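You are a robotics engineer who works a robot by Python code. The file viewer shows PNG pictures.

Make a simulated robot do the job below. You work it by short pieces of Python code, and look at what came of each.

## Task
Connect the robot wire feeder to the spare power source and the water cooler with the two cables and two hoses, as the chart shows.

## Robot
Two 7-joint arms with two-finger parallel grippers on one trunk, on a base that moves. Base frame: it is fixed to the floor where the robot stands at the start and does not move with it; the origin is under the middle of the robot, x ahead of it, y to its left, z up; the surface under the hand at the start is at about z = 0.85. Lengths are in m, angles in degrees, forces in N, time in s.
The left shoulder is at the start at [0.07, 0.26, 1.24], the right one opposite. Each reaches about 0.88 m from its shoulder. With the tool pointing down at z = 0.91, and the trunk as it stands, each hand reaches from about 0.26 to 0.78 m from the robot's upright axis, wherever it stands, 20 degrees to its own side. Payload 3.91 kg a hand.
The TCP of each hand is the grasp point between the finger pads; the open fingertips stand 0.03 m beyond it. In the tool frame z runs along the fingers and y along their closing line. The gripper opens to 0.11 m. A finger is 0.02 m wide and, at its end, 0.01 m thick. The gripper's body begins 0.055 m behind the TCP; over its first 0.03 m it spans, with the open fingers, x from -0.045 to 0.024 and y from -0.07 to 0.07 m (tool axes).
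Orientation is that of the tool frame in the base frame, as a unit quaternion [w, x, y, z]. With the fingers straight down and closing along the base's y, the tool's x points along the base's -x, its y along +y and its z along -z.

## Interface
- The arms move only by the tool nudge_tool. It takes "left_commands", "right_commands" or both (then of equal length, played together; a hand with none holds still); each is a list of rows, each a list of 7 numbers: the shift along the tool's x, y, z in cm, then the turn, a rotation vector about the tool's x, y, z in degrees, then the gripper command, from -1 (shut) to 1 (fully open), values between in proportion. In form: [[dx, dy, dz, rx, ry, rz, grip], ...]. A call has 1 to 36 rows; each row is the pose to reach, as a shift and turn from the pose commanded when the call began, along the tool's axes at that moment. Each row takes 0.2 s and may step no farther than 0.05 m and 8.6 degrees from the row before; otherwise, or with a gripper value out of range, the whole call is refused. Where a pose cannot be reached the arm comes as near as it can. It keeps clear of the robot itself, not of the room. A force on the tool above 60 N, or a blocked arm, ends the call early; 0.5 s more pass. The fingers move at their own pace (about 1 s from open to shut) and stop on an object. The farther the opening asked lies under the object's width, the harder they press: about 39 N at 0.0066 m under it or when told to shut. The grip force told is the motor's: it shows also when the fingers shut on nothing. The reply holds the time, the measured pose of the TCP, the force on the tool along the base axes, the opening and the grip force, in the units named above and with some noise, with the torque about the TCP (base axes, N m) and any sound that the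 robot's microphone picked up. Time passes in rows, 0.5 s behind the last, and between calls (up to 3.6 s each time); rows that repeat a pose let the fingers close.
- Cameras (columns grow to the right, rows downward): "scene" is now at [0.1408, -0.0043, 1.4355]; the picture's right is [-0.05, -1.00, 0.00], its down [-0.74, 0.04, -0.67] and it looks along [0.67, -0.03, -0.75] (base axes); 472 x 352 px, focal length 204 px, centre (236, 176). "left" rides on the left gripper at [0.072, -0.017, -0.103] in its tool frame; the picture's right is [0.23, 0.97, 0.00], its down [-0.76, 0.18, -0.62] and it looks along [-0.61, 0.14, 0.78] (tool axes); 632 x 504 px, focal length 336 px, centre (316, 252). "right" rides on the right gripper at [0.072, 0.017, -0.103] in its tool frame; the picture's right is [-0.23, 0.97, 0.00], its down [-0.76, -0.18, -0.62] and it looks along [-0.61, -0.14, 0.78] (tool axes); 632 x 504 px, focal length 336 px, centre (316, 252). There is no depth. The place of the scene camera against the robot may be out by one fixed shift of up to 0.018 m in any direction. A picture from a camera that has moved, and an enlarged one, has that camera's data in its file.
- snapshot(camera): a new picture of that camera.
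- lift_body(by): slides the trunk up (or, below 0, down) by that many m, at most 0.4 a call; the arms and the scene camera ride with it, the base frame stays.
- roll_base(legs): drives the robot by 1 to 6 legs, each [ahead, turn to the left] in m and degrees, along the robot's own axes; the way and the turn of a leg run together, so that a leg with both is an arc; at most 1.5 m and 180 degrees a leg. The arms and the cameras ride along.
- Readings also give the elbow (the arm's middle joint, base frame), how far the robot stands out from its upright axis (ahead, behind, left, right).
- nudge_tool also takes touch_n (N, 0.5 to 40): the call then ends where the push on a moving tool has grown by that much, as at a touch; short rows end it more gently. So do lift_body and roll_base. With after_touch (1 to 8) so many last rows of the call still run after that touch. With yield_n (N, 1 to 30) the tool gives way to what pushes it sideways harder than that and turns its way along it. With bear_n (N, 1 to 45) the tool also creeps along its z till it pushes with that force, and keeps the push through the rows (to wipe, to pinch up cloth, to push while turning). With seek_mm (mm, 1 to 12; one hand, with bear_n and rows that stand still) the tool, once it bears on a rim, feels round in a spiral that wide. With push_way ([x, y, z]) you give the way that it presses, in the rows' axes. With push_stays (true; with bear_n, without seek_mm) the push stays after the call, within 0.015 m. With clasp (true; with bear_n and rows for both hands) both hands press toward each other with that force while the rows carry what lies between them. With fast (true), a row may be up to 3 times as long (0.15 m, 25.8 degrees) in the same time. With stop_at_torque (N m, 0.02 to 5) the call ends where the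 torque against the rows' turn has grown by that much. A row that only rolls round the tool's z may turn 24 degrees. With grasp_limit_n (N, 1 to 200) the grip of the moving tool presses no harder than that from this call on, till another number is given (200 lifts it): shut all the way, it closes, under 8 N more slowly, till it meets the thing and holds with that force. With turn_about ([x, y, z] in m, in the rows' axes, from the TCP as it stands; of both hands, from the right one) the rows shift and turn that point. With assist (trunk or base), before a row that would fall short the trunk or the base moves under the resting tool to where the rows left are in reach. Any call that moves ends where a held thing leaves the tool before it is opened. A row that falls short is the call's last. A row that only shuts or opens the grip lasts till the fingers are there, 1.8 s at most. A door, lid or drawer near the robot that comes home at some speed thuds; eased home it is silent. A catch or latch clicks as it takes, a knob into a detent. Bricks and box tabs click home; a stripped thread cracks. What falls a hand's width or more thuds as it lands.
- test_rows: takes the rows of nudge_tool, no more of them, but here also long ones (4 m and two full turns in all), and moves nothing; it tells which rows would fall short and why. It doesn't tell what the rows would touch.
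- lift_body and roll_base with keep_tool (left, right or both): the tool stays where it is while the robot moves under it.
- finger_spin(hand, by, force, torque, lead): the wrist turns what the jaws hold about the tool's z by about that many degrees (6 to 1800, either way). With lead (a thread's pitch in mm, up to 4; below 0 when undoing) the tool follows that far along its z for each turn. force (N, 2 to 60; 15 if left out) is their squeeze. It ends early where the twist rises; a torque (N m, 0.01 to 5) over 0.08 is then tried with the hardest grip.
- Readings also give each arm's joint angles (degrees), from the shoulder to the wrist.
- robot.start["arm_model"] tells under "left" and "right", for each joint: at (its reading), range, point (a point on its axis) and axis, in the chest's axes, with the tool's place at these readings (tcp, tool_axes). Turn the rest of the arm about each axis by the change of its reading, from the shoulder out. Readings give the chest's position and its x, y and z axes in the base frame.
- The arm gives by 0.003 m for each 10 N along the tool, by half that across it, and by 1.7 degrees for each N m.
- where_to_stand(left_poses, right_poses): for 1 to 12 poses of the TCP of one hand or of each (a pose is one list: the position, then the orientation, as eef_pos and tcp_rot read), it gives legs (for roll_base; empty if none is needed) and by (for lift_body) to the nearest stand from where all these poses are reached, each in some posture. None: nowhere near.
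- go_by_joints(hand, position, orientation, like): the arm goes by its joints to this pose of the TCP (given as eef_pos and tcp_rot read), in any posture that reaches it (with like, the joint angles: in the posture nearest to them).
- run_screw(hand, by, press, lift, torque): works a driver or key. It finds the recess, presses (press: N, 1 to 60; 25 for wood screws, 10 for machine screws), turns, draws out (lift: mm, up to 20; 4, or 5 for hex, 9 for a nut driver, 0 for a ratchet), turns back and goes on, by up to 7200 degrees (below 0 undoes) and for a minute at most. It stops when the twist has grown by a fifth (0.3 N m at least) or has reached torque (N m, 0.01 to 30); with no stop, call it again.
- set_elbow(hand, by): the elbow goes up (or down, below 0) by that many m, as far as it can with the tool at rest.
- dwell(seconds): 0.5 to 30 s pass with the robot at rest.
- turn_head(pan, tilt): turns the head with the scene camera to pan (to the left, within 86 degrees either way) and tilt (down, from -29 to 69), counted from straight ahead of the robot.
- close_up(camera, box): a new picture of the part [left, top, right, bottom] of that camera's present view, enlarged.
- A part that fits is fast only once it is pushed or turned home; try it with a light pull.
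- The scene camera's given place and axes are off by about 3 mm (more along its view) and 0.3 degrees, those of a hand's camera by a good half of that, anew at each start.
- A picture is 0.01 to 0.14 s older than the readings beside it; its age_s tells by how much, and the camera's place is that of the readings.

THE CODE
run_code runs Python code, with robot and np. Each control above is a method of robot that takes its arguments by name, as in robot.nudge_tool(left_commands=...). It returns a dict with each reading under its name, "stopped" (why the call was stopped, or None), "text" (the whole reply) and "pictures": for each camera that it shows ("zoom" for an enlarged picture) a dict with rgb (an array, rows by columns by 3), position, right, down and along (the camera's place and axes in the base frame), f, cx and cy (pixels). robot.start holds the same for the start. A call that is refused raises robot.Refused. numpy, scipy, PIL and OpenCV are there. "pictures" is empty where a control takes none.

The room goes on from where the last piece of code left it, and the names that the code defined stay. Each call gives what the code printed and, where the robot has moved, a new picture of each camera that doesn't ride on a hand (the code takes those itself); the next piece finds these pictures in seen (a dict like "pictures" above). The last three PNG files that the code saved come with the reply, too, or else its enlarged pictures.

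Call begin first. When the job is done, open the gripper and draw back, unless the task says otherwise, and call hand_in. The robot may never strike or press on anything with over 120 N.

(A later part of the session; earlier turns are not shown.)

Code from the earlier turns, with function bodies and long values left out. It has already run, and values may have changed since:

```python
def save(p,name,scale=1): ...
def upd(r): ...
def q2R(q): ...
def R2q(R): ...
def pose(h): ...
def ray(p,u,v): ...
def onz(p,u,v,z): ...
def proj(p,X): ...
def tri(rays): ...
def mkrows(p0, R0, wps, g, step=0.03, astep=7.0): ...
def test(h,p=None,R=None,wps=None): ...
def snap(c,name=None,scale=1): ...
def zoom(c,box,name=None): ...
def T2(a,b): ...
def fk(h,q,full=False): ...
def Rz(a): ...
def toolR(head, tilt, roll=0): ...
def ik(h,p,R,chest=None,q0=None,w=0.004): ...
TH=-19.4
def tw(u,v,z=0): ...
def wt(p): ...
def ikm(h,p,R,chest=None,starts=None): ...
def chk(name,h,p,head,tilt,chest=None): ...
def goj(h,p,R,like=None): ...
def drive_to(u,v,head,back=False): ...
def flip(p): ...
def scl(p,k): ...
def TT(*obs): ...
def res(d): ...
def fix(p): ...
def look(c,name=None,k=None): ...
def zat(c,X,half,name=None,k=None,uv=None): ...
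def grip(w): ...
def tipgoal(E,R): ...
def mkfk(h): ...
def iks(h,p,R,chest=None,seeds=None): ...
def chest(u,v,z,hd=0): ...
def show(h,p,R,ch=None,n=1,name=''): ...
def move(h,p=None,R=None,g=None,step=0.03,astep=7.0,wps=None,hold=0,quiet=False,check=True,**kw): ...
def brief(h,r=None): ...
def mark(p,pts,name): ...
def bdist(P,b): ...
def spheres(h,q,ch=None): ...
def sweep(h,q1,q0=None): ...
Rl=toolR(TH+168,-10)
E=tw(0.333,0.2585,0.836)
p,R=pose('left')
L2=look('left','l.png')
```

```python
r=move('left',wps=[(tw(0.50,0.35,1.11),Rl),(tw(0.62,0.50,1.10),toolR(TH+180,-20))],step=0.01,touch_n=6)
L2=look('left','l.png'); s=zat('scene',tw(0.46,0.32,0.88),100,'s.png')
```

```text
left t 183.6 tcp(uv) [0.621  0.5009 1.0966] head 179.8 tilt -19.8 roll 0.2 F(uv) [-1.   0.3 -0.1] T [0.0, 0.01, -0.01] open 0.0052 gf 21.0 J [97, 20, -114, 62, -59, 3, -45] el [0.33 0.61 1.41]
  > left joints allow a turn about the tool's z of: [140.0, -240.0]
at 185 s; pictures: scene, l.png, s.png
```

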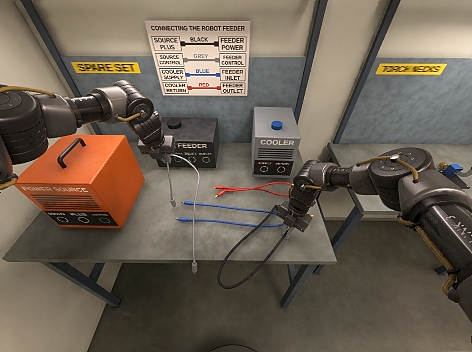

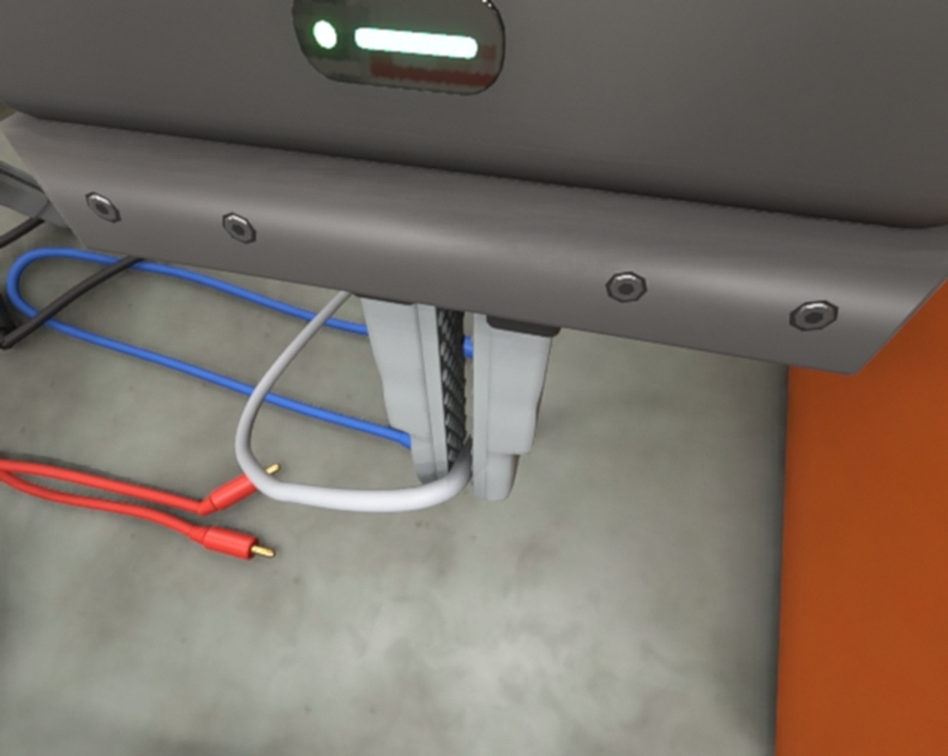

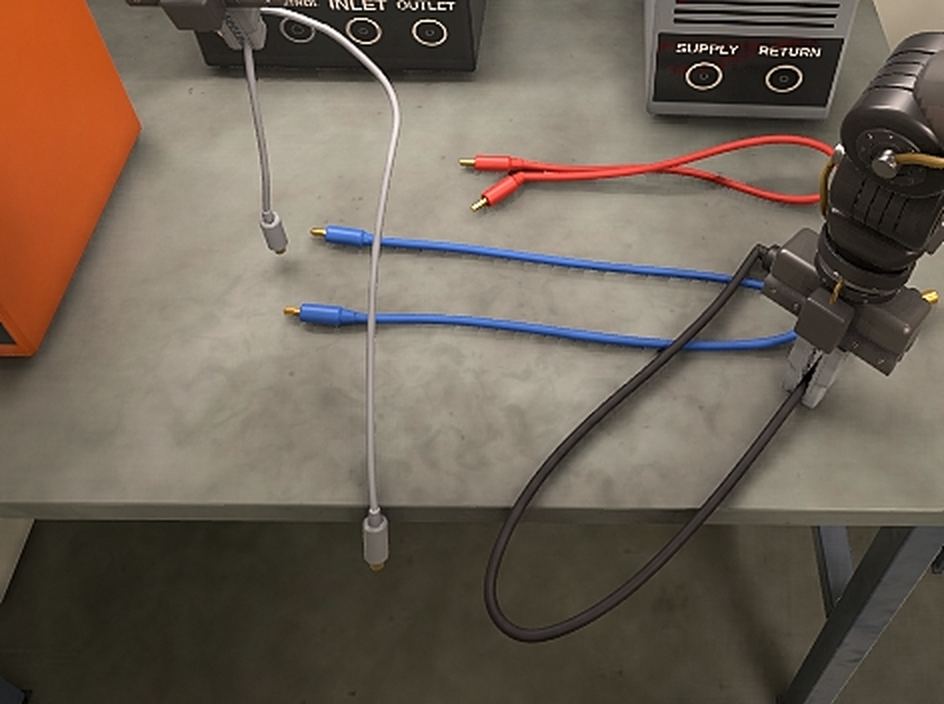

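```python
r=move('left',tw(0.56,0.50,1.32),toolR(TH+180,-15),step=0.01,astep=3)
s=look('scene','s.png')
test('left',wps=[(tw(0.54,0.50,1.32),toolR(TH+270,15)),(tw(0.54,0.54,1.32),toolR(TH+350,20))])
```

```text
left t 190.2 tcp(uv) [0.562  0.4989 1.3219] head 180.1 tilt -14.9 roll 0.1 F(uv) [-0.5  0.5 -1.3] T [-0.01, 0.03, -0.01] open 0.0052 gf 20.4 J [125, 19, -122, 71, -72, 26, -39] el [0.28 0.61 1.57]
  > left joints allow a turn about the tool's z of: [140.0, -210.0]
22 every row is in reach
at 192 s; pictures: scene, s.png
```

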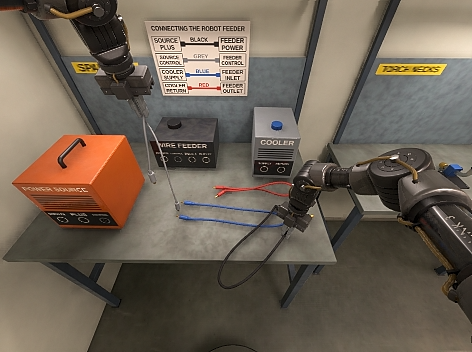

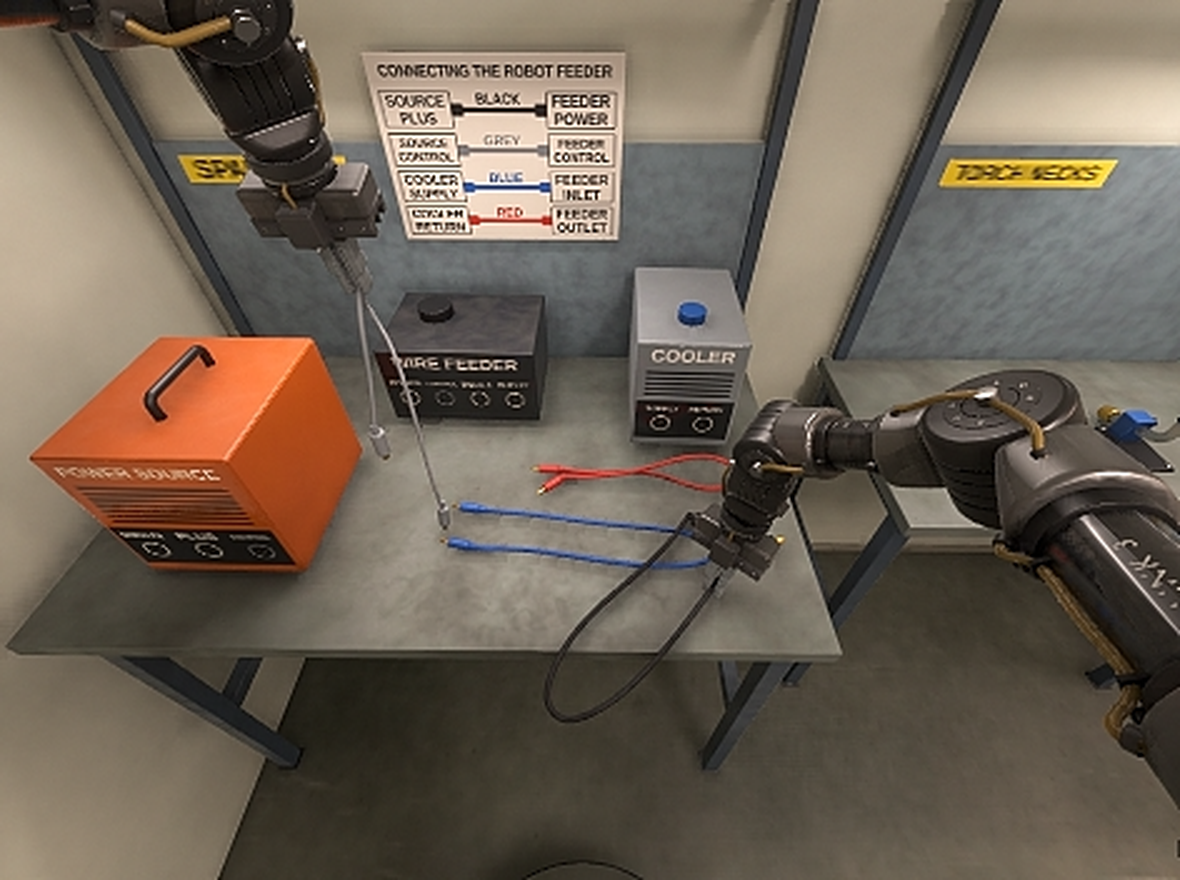

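```python
r=move('left',tw(0.56,0.52,1.38),toolR(TH+180,-15),step=0.01,astep=3,quiet=True)
r=move('left',wps=[(tw(0.56,0.52,1.38),toolR(TH+270,10)),(tw(0.58,0.55,1.38),toolR(TH+355,12))],astep=5.5)
s=look('scene','s.png');L2=look('left','l.png')
```

```text
Traceback (most recent call last):
  File "code54", line 3, in <module>
    r=move('left',wps=[(tw(0.56,0.52,1.38),toolR(TH+270,10)),(tw(0.58,0.55,1.38),toolR(TH+355,12))],astep=5.5)
  File "code25", line 15, in move
    if 'every row is in reach' not in t: raise Exception(t)
                                         ^^^^^^^^^^^^^^^^^^
Exception: left hand would fall short: row 11, 12, 13, 14, 15, 16, 17, 18, 19, 20 (row 11: joint 3, 5 at its end (1 is at the shoulder); short by 0.002 m and 3.0 degrees; another posture of the arm reaches the last pose; with assist the robot looks for a place from which the rows are in reach)
at 195 s; pictures: scene
```

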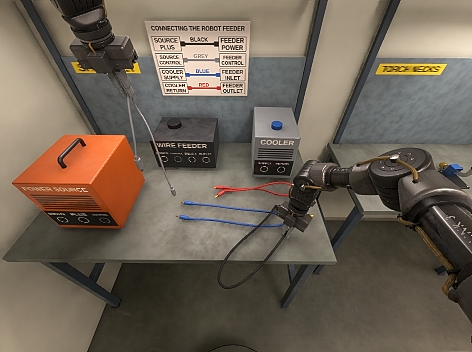

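```python
p,R=pose('left')
r=move('left',wps=[(p,R@Rz(-88)),(tw(0.57,0.54,1.38),R@Rz(-176))],astep=5.5)
s=look('scene','s.png');L2=look('left','l.png')
```

```text
left t 205.9 tcp(uv) [0.5689 0.5405 1.3801] head -3.9 tilt 14.8 roll 0.9 F(uv) [-0.1  0.5 -0.2] T [0.01, 0.02, 0.01] open 0.0052 gf 21.0 J [129, 17, -128, 59, -76, 35, 124] el [0.26 0.6  1.59]
  > left joints allow a turn about the tool's z of: [310.0, -50.0]
at 208 s; pictures: scene, s.png, l.png
```

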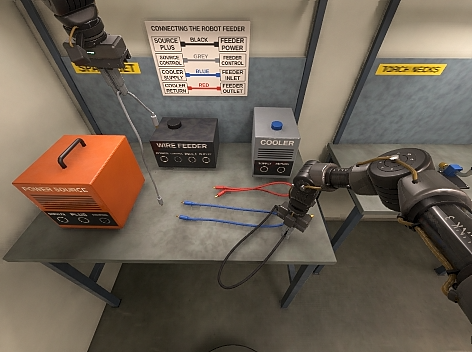

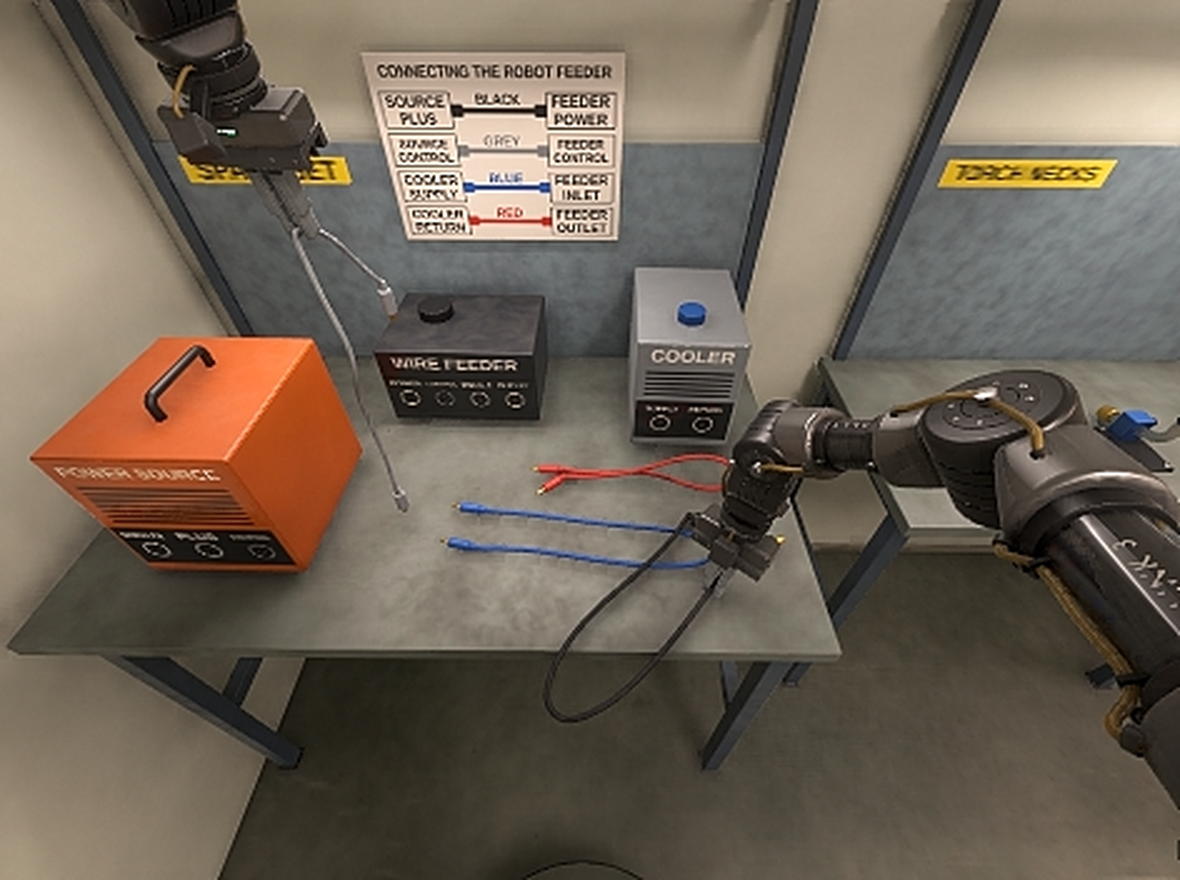

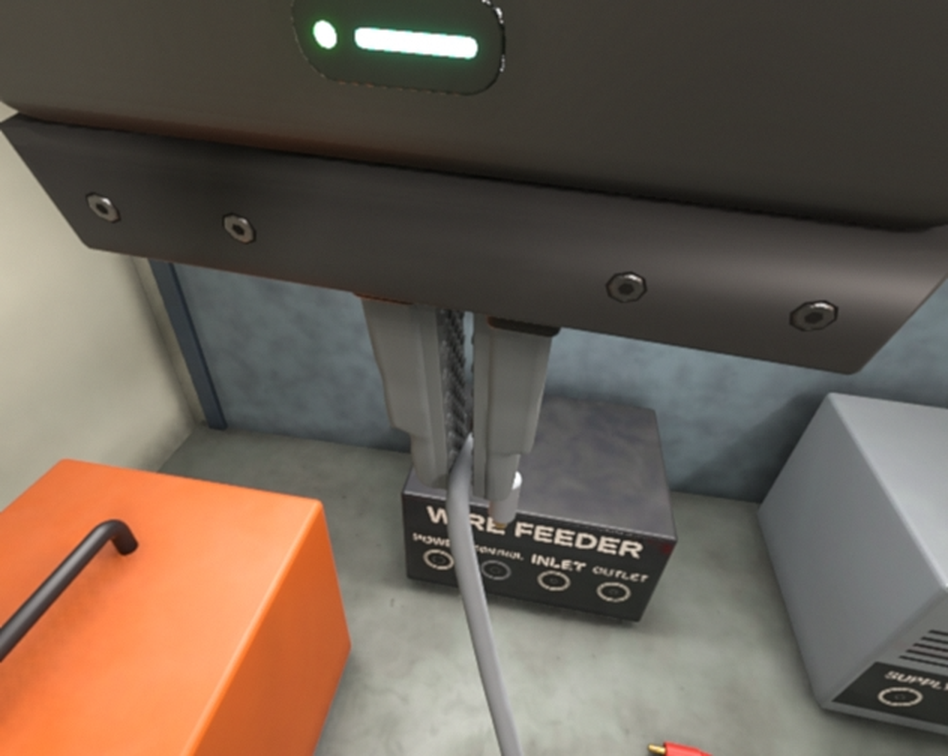

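```python
r=move('right',wps=[(tw(0.45,0.045,0.90),toolR(TH+139,20)),(tw(0.45,0.05,0.90),toolR(TH+92,20))],step=0.006,astep=3)
s=zat('scene',tw(0.46,0.25,0.88),100,'s.png')
```

```text
right t 213.9 tcp(uv) [0.4495 0.0508 0.9013] head 91.6 tilt 19.6 roll 0.1 F(uv) [-0.8  0.7 -0.7] T [0.03, -0.02, 0.08] open 0.0082 gf 18.9 J [73, 31, -106, 77, -49, 5, 45] el [ 0.3  -0.18  1.27]
  > right joints allow a turn about the tool's z of: [140.0, -230.0]
at 214 s; pictures: scene, s.png
```

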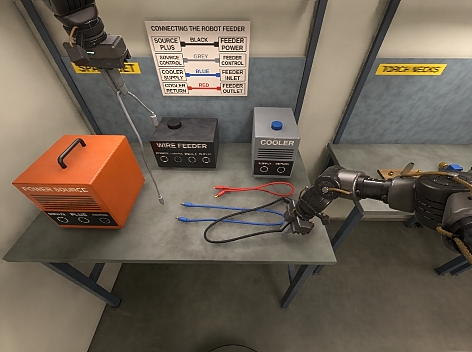

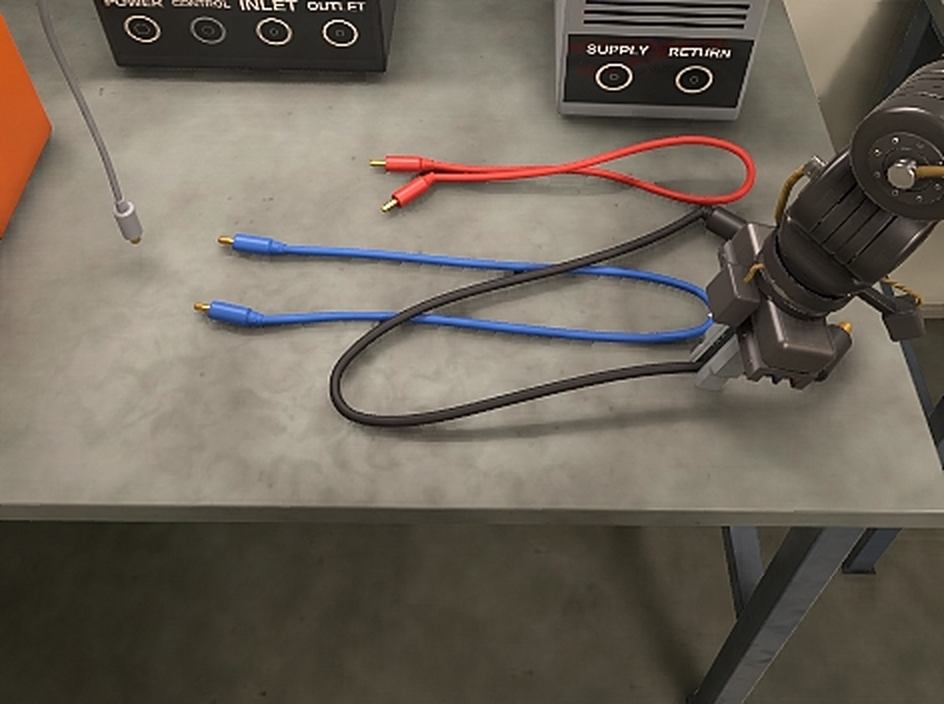

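```python
r=move('right',wps=[(tw(0.43,0.13,0.90),toolR(TH+95,18)),(tw(0.43,0.13,0.884),toolR(TH+95,15))],step=0.008,astep=3,touch_n=6)
r=move('right',g=grip(0.03),hold=1,quiet=True)
r=move('right',tw(0.44,0.02,1.06),toolR(TH+70,25),step=0.02,wps=[(tw(0.43,0.12,0.96),toolR(TH+95,15)),(tw(0.46,0.0,1.06),toolR(TH+70,25))])
s=zat('scene',tw(0.50,0.25,0.88),100,'s.png')
```

```text
right t 218.5 tcp(uv) [0.4306 0.1302 0.8836] head 95.2 tilt 15.3 roll -0.4 F(uv) [-0.  -0.2  0.2] T [-0.01, 0.01, -0.02] open 0.0082 gf 18.9 J [72, 20, -107, 77, -51, -2, 50] el [ 0.31 -0.11  1.25]
  > right joints allow a turn about the tool's z of: [140.0, -240.0]
right t 222.7 tcp(uv) [ 0.4598 -0.0022  1.0586] head 69.9 tilt 25.1 roll 0.4 F(uv) [-0.2  0.2  0. ] T [0.0, 0.01, 0.02] open 0.0305 gf 0.2 J [86, 47, -97, 98, -57, 4, 71] el [ 0.25 -0.26  1.34]
  > right joints allow a turn about the tool's z of: [100.0, -250.0]
at 223 s; pictures: scene, s.png
```

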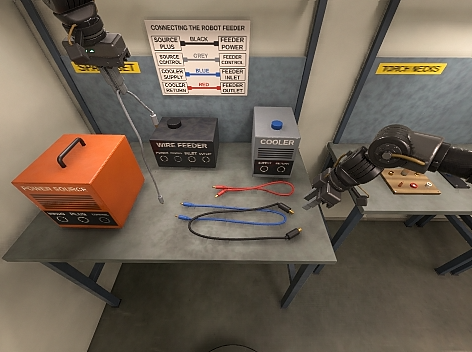

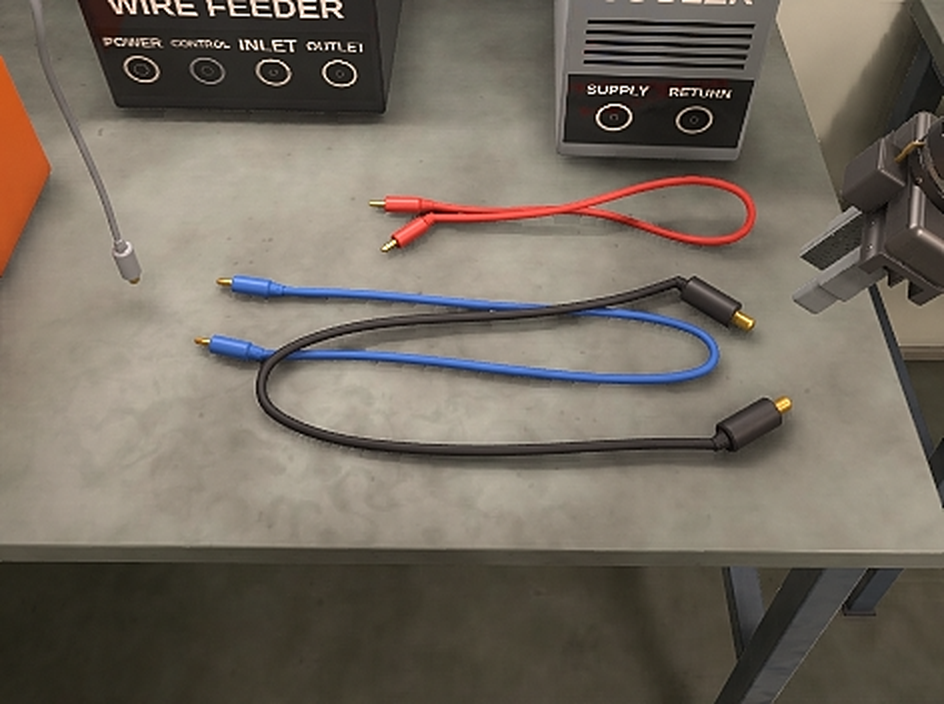

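```python
r=upd(robot.roll_base(legs=[[0.14,0]])); brief('left',r)
r=move('left',tw(0.74,0.57,1.375),toolR(TH,15),step=0.008,quiet=True)
r=move('left',wps=[(tw(0.735,0.57,1.335),toolR(TH,15)),(tw(0.64,0.57,1.28),toolR(TH,15)),(tw(0.60,0.565,1.20),toolR(TH,15))],step=0.008)
s=look('scene','s.png');L2=look('left','l.png')
```

```text
left t 225.5 tcp(uv) [0.7075 0.5407 1.3817] head -4.0 tilt 14.7 roll 0.9 F(uv) [-1.2  0.4 -0.6] T [0.0, -0.01, -0.01] open 0.0052 gf 20.3 J [129, 17, -128, 58, -77, 36, 123] el [0.4  0.6  1.59]
left t 235.0 tcp(uv) [0.5999 0.5661 1.2006] head -0.0 tilt 14.9 roll -0.3 F(uv) [ 0.6 -0.2 -0.8] T [0.03, 0.06, -0.02] open 0.0052 gf 20.9 J [119, 41, -118, 106, -69, 5, 153] el [0.38 0.74 1.5 ]
  > left joints allow a turn about the tool's z of: [330.0, -20.0]
at 237 s; pictures: scene, s.png, l.png
```

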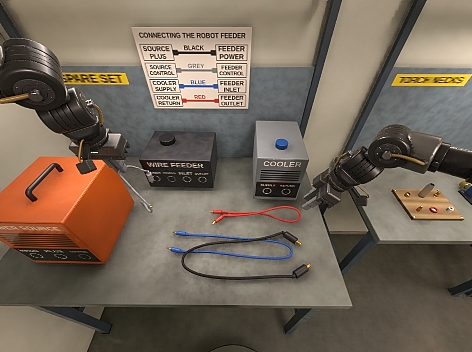

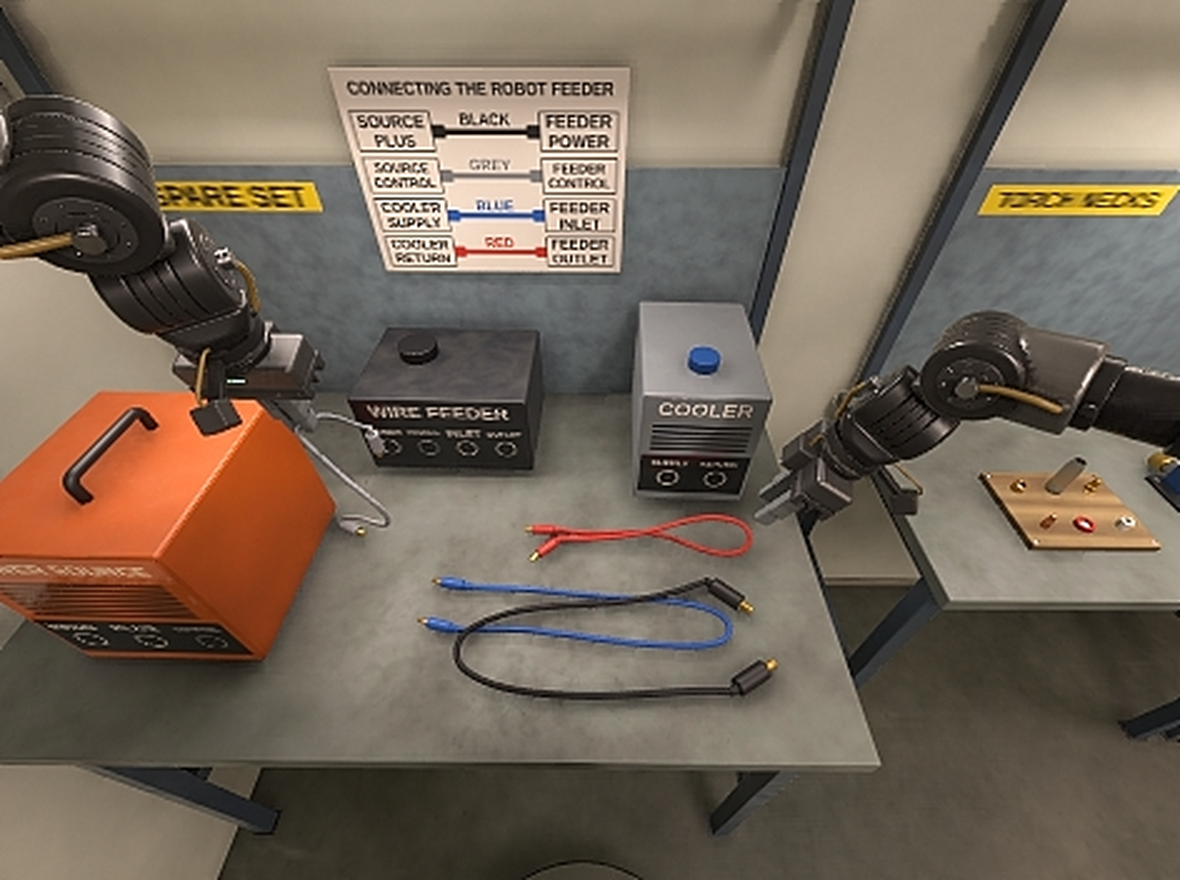

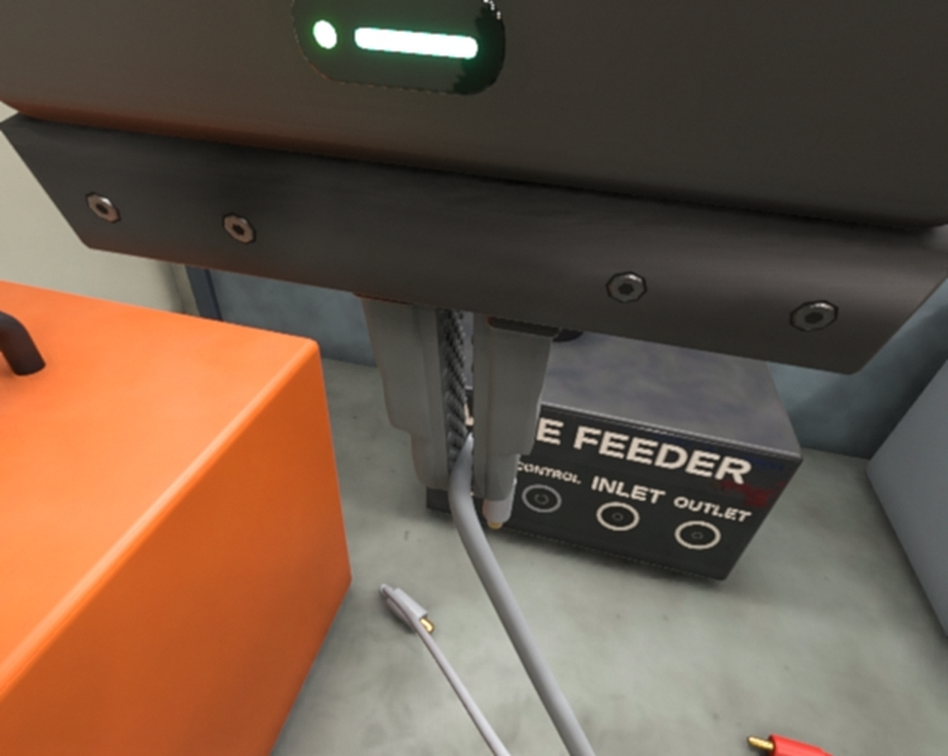

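```python
r=move('left',tw(0.60,0.545,1.21),toolR(TH,15),step=0.008,quiet=True)
r=upd(robot.roll_base(legs=[[-0.15,0]])); brief('left',r)
s=zat('scene',tw(0.58,0.55,0.92),80,'s.png');L2=look('left','l.png')
```

```text
left t 240.3 tcp(uv) [0.4535 0.5455 1.2086] head -0.1 tilt 15.2 roll -0.2 F(uv) [ 1.  -0.4 -1.3] T [0.01, 0.02, 0.01] open 0.0052 gf 20.9 J [119, 39, -116, 107, -70, 5, 156] el [0.24 0.73 1.51]
at 242 s; pictures: scene, s.png, l.png
```

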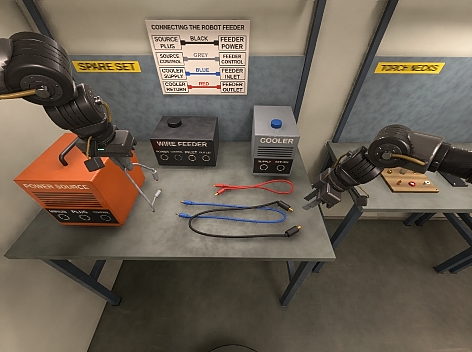

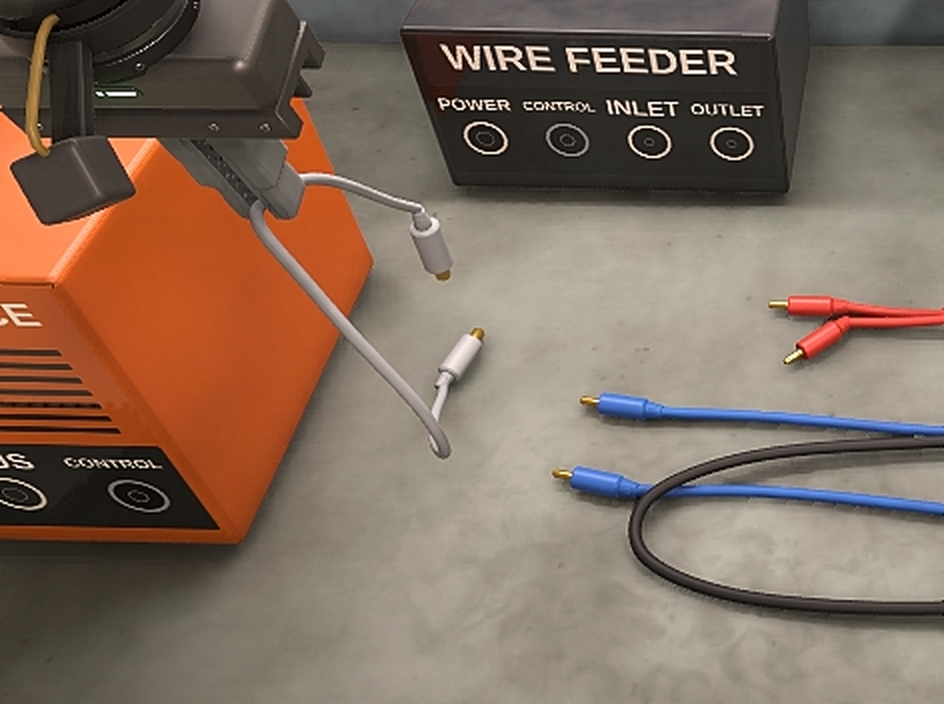

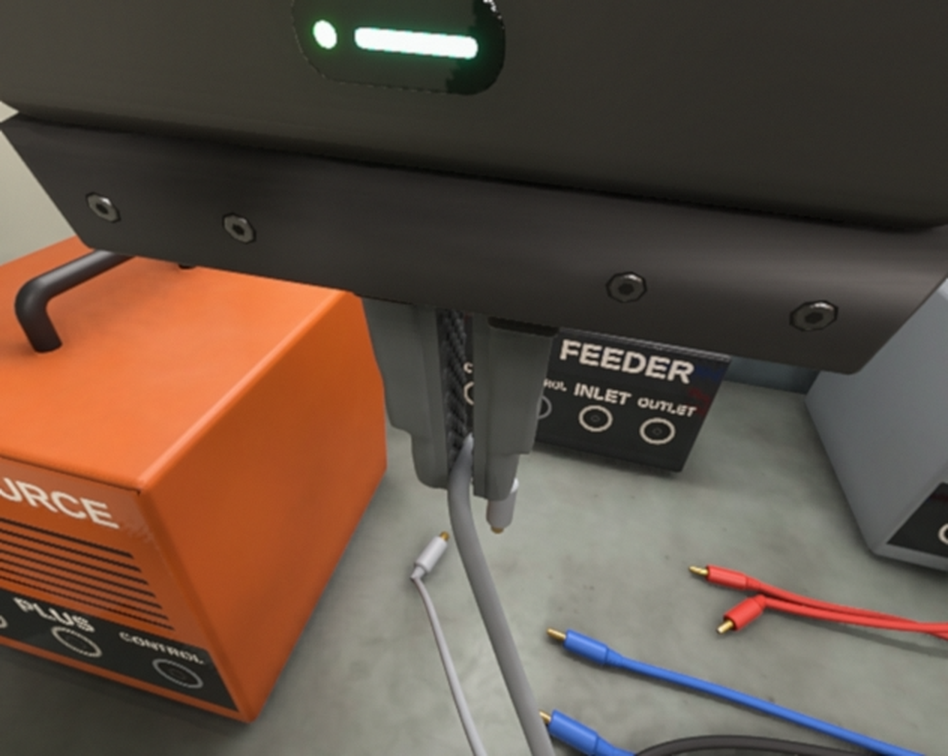

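```python
r=move('left',tw(0.49,0.545,1.07),toolR(TH-5,15),step=0.008)
L2=look('left','l.png')
r=move('left',wps=[(tw(0.485,0.545,1.045),toolR(TH-5,15)),(tw(0.43,0.55,1.01),toolR(TH-5,15)),(tw(0.39,0.555,0.93),toolR(TH-5,20))],step=0.008)
s=zat('scene',tw(0.50,0.55,0.88),80,'s.png');L3=look('left','l2.png')
```

```text
left t 246.6 tcp(uv) [0.4876 0.5424 1.0712] head -4.8 tilt 15.0 roll 0.1 F(uv) [-0.3  0.5 -1. ] T [0.0, 0.05, 0.0] open 0.0052 gf 21.4 J [102, 36, -120, 95, -58, -5, 144] el [0.28 0.71 1.42]
  > left joints allow a turn about the tool's z of: [320.0, -30.0]
left t 252.9 tcp(uv) [0.3888 0.5563 0.9301] head -5.1 tilt 20.0 roll 0.1 F(uv) [0.5 0.9 0.1] T [0.07, -0.05, -0.02] open 0.0052 gf 20.8 J [82, 44, -122, 107, -42, -32, 139] el [0.24 0.75 1.32]
  > left joints allow a turn about the tool's z of: [320.0, -40.0]
at 253 s; pictures: scene, l.png, s.png, l2.png
```

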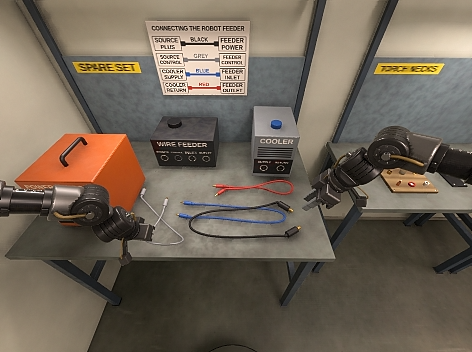

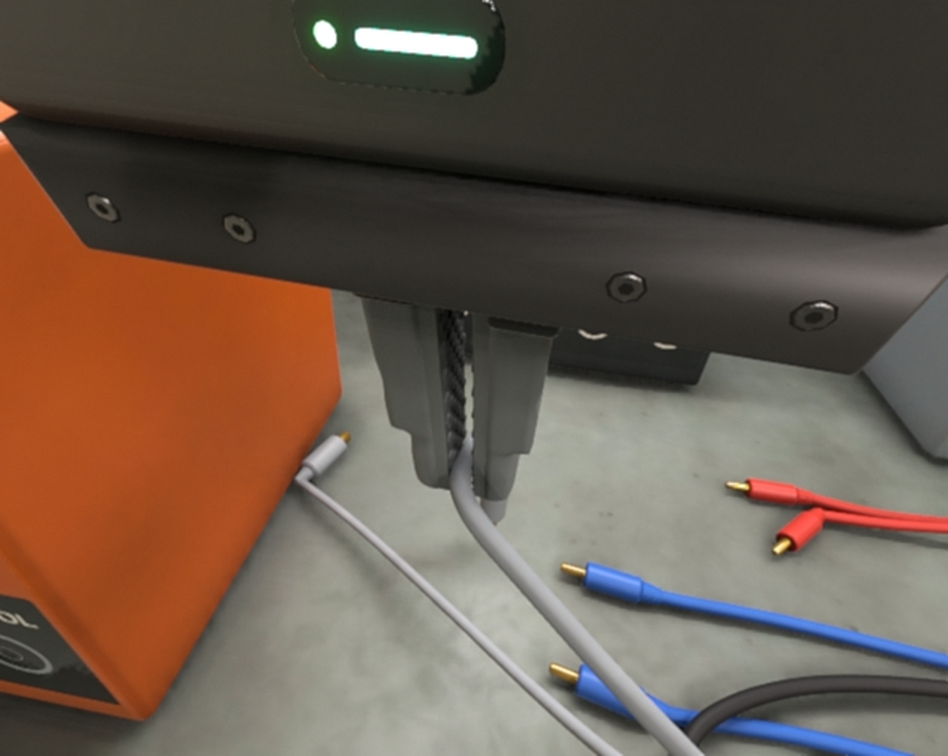

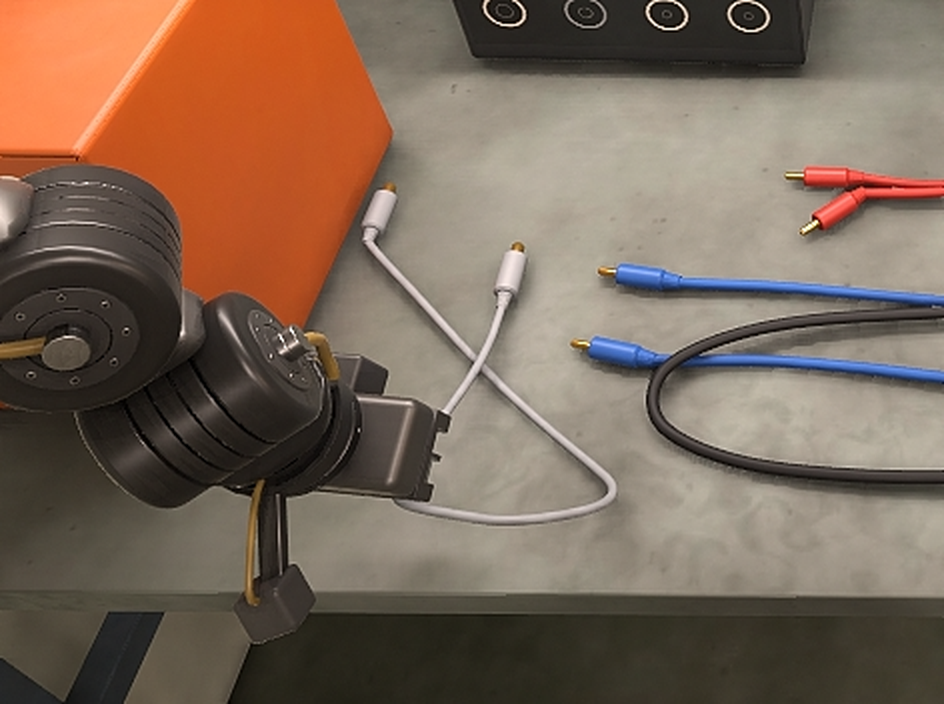

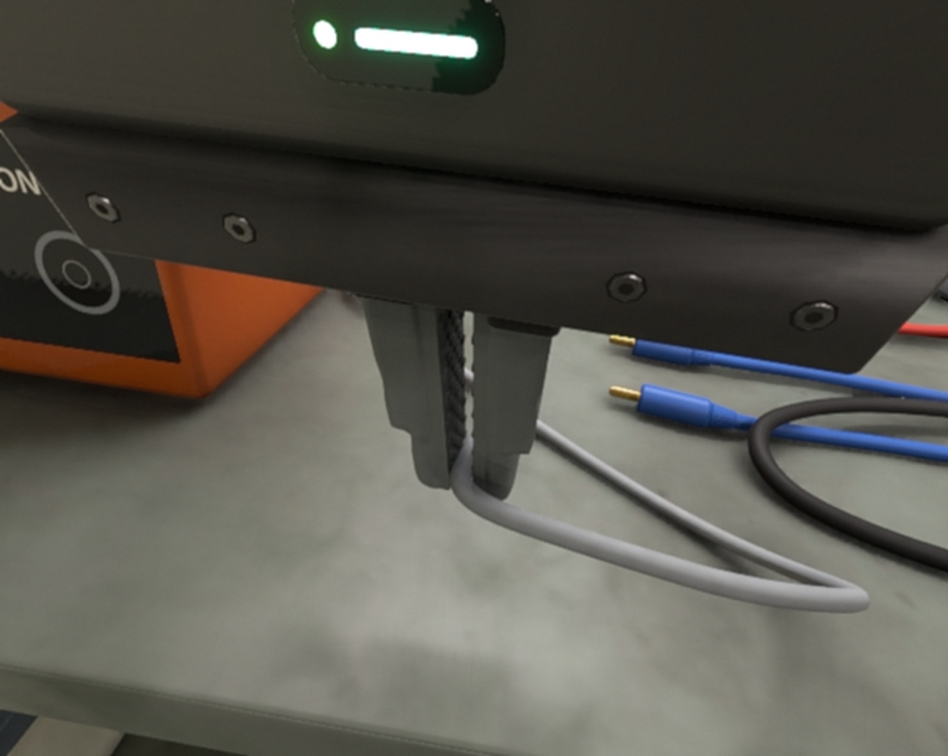

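```python
r=move('left',wps=[(tw(0.39,0.50,1.05),toolR(TH-10,18)),(tw(0.39,0.43,1.17),toolR(TH-15,15))],step=0.01)
s=zat('scene',tw(0.50,0.5,0.92),80,'s.png');L3=look('left','l2.png')
```

```text
left t 259.2 tcp(uv) [0.3909 0.4309 1.1718] head -14.7 tilt 15.3 roll -0.4 F(uv) [-0.1 -0.3  0.4] T [0.03, 0.03, 0.0] open 0.0052 gf 20.4 J [112, 29, -110, 120, -68, -2, 165] el [0.28 0.67 1.49]
  > left joints allow a turn about the tool's z of: [340.0, -10.0]
at 260 s; pictures: scene, s.png, l2.png
```

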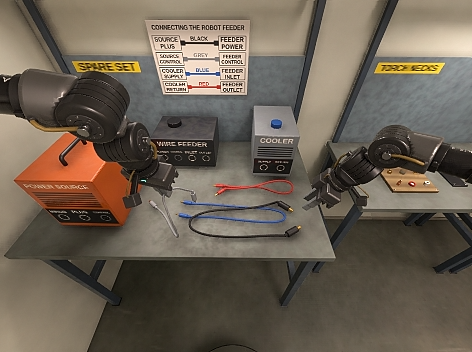

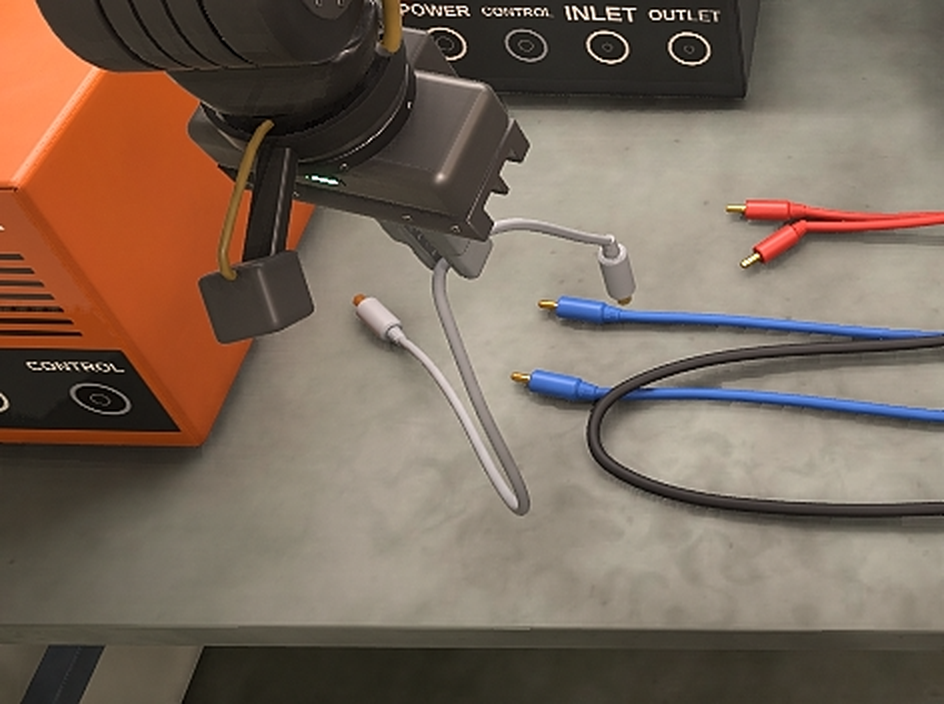

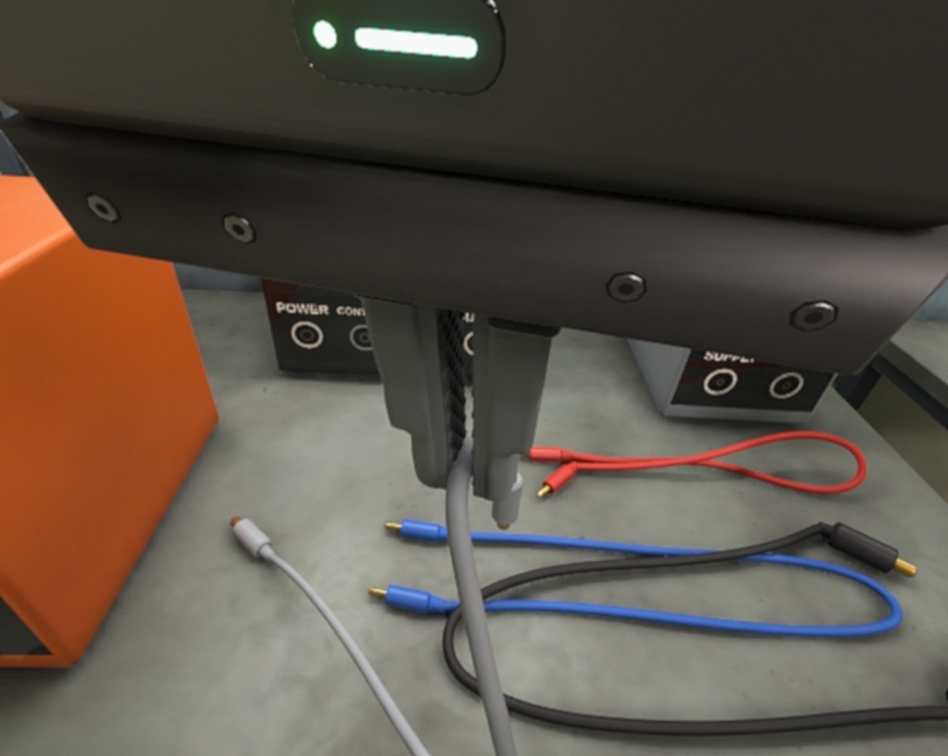

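```python
r=move('left',wps=[(tw(0.42,0.47,1.12),toolR(TH-5,8)),(tw(0.435,0.51,1.06),toolR(TH+2,5))],step=0.008)
s=zat('scene',tw(0.50,0.55,0.9),80,'s.png');L3=look('left','l2.png')
```

```text
left t 264.1 tcp(uv) [0.4347 0.5103 1.059 ] head 1.8 tilt 5.2 roll -0.0 F(uv) [-0.1  0.8 -0.1] T [0.02, 0.05, 0.01] open 0.0052 gf 21.4 J [100, 32, -117, 99, -65, 0, 158] el [0.29 0.69 1.42]
  > left joints allow a turn about the tool's z of: [340.0, -10.0]
at 265 s; pictures: scene, s.png, l2.png
```

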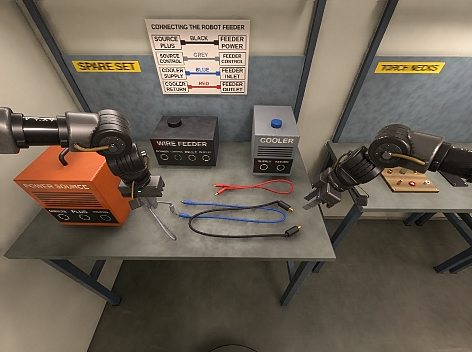

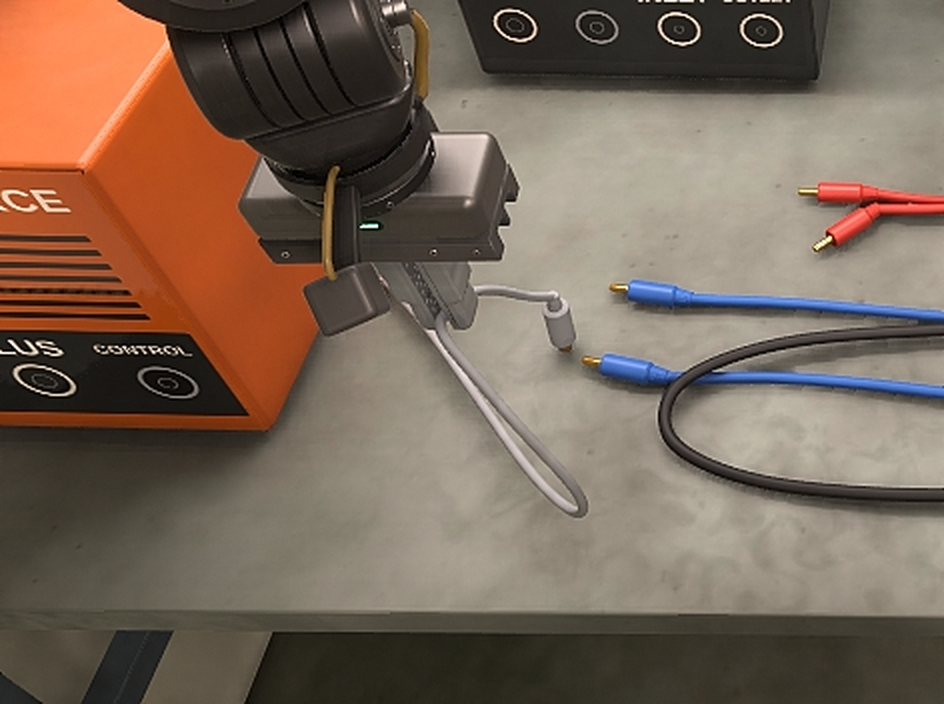

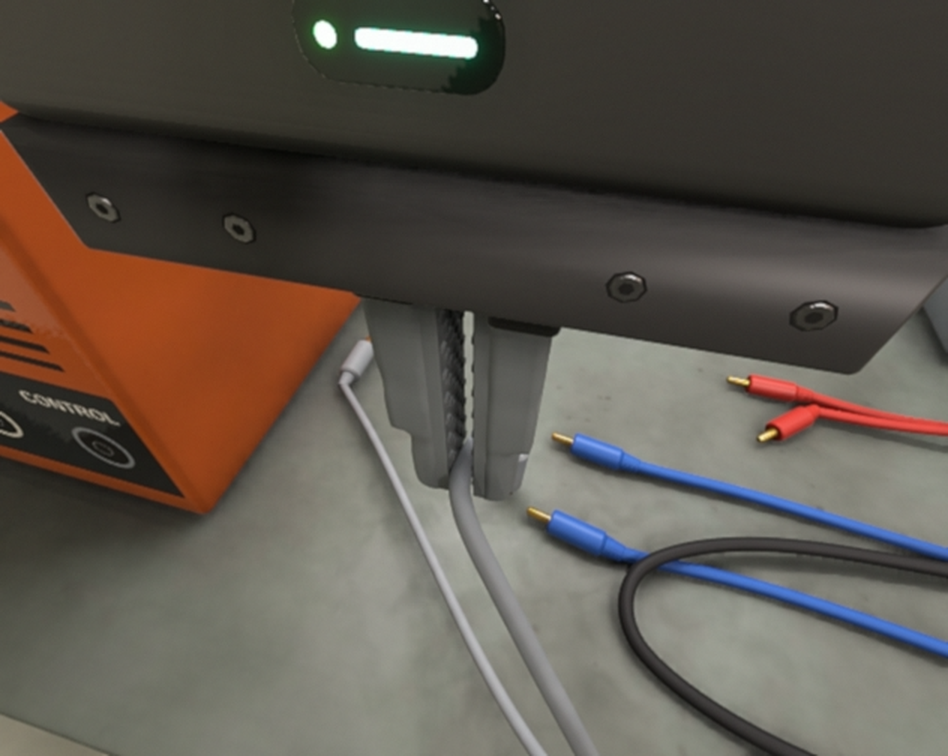

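```python
r=move('left',wps=[(tw(0.435,0.53,1.04),toolR(TH+2,5)),(tw(0.385,0.545,1.0),toolR(TH+2,10)),(tw(0.36,0.55,0.90),toolR(TH+0,20))],step=0.008)
r=move('left',g=grip(0.035),hold=2,quiet=True)
r=move('left',tw(0.37,0.52,1.03),toolR(TH-15,25),step=0.02)
s=zat('scene',tw(0.50,0.5,0.88),90,'s.png');L3=look('left','l2.png')
```

```text
left t 270.2 tcp(uv) [0.3606 0.5501 0.901 ] head -0.3 tilt 19.7 roll 0.4 F(uv) [-0.2 -0.3  0.5] T [-0.01, -0.05, 0.01] open 0.0052 gf 21.1 J [78, 43, -122, 110, -43, -38, 146] el [0.24 0.75 1.29]
  > left joints allow a turn about the tool's z of: [320.0, -30.0]
left t 273.3 tcp(uv) [0.3695 0.5195 1.0305] head -14.8 tilt 25.1 roll -0.0 F(uv) [-1.2  0.  -0.2] T [-0.02, -0.01, -0.02] open 0.0354 gf 0.0 J [95, 47, -118, 126, -54, -32, 146] el [0.23 0.77 1.37]
  > left joints allow a turn about the tool's z of: [320.0, -20.0]
at 273 s; pictures: scene, s.png, l2.png
```

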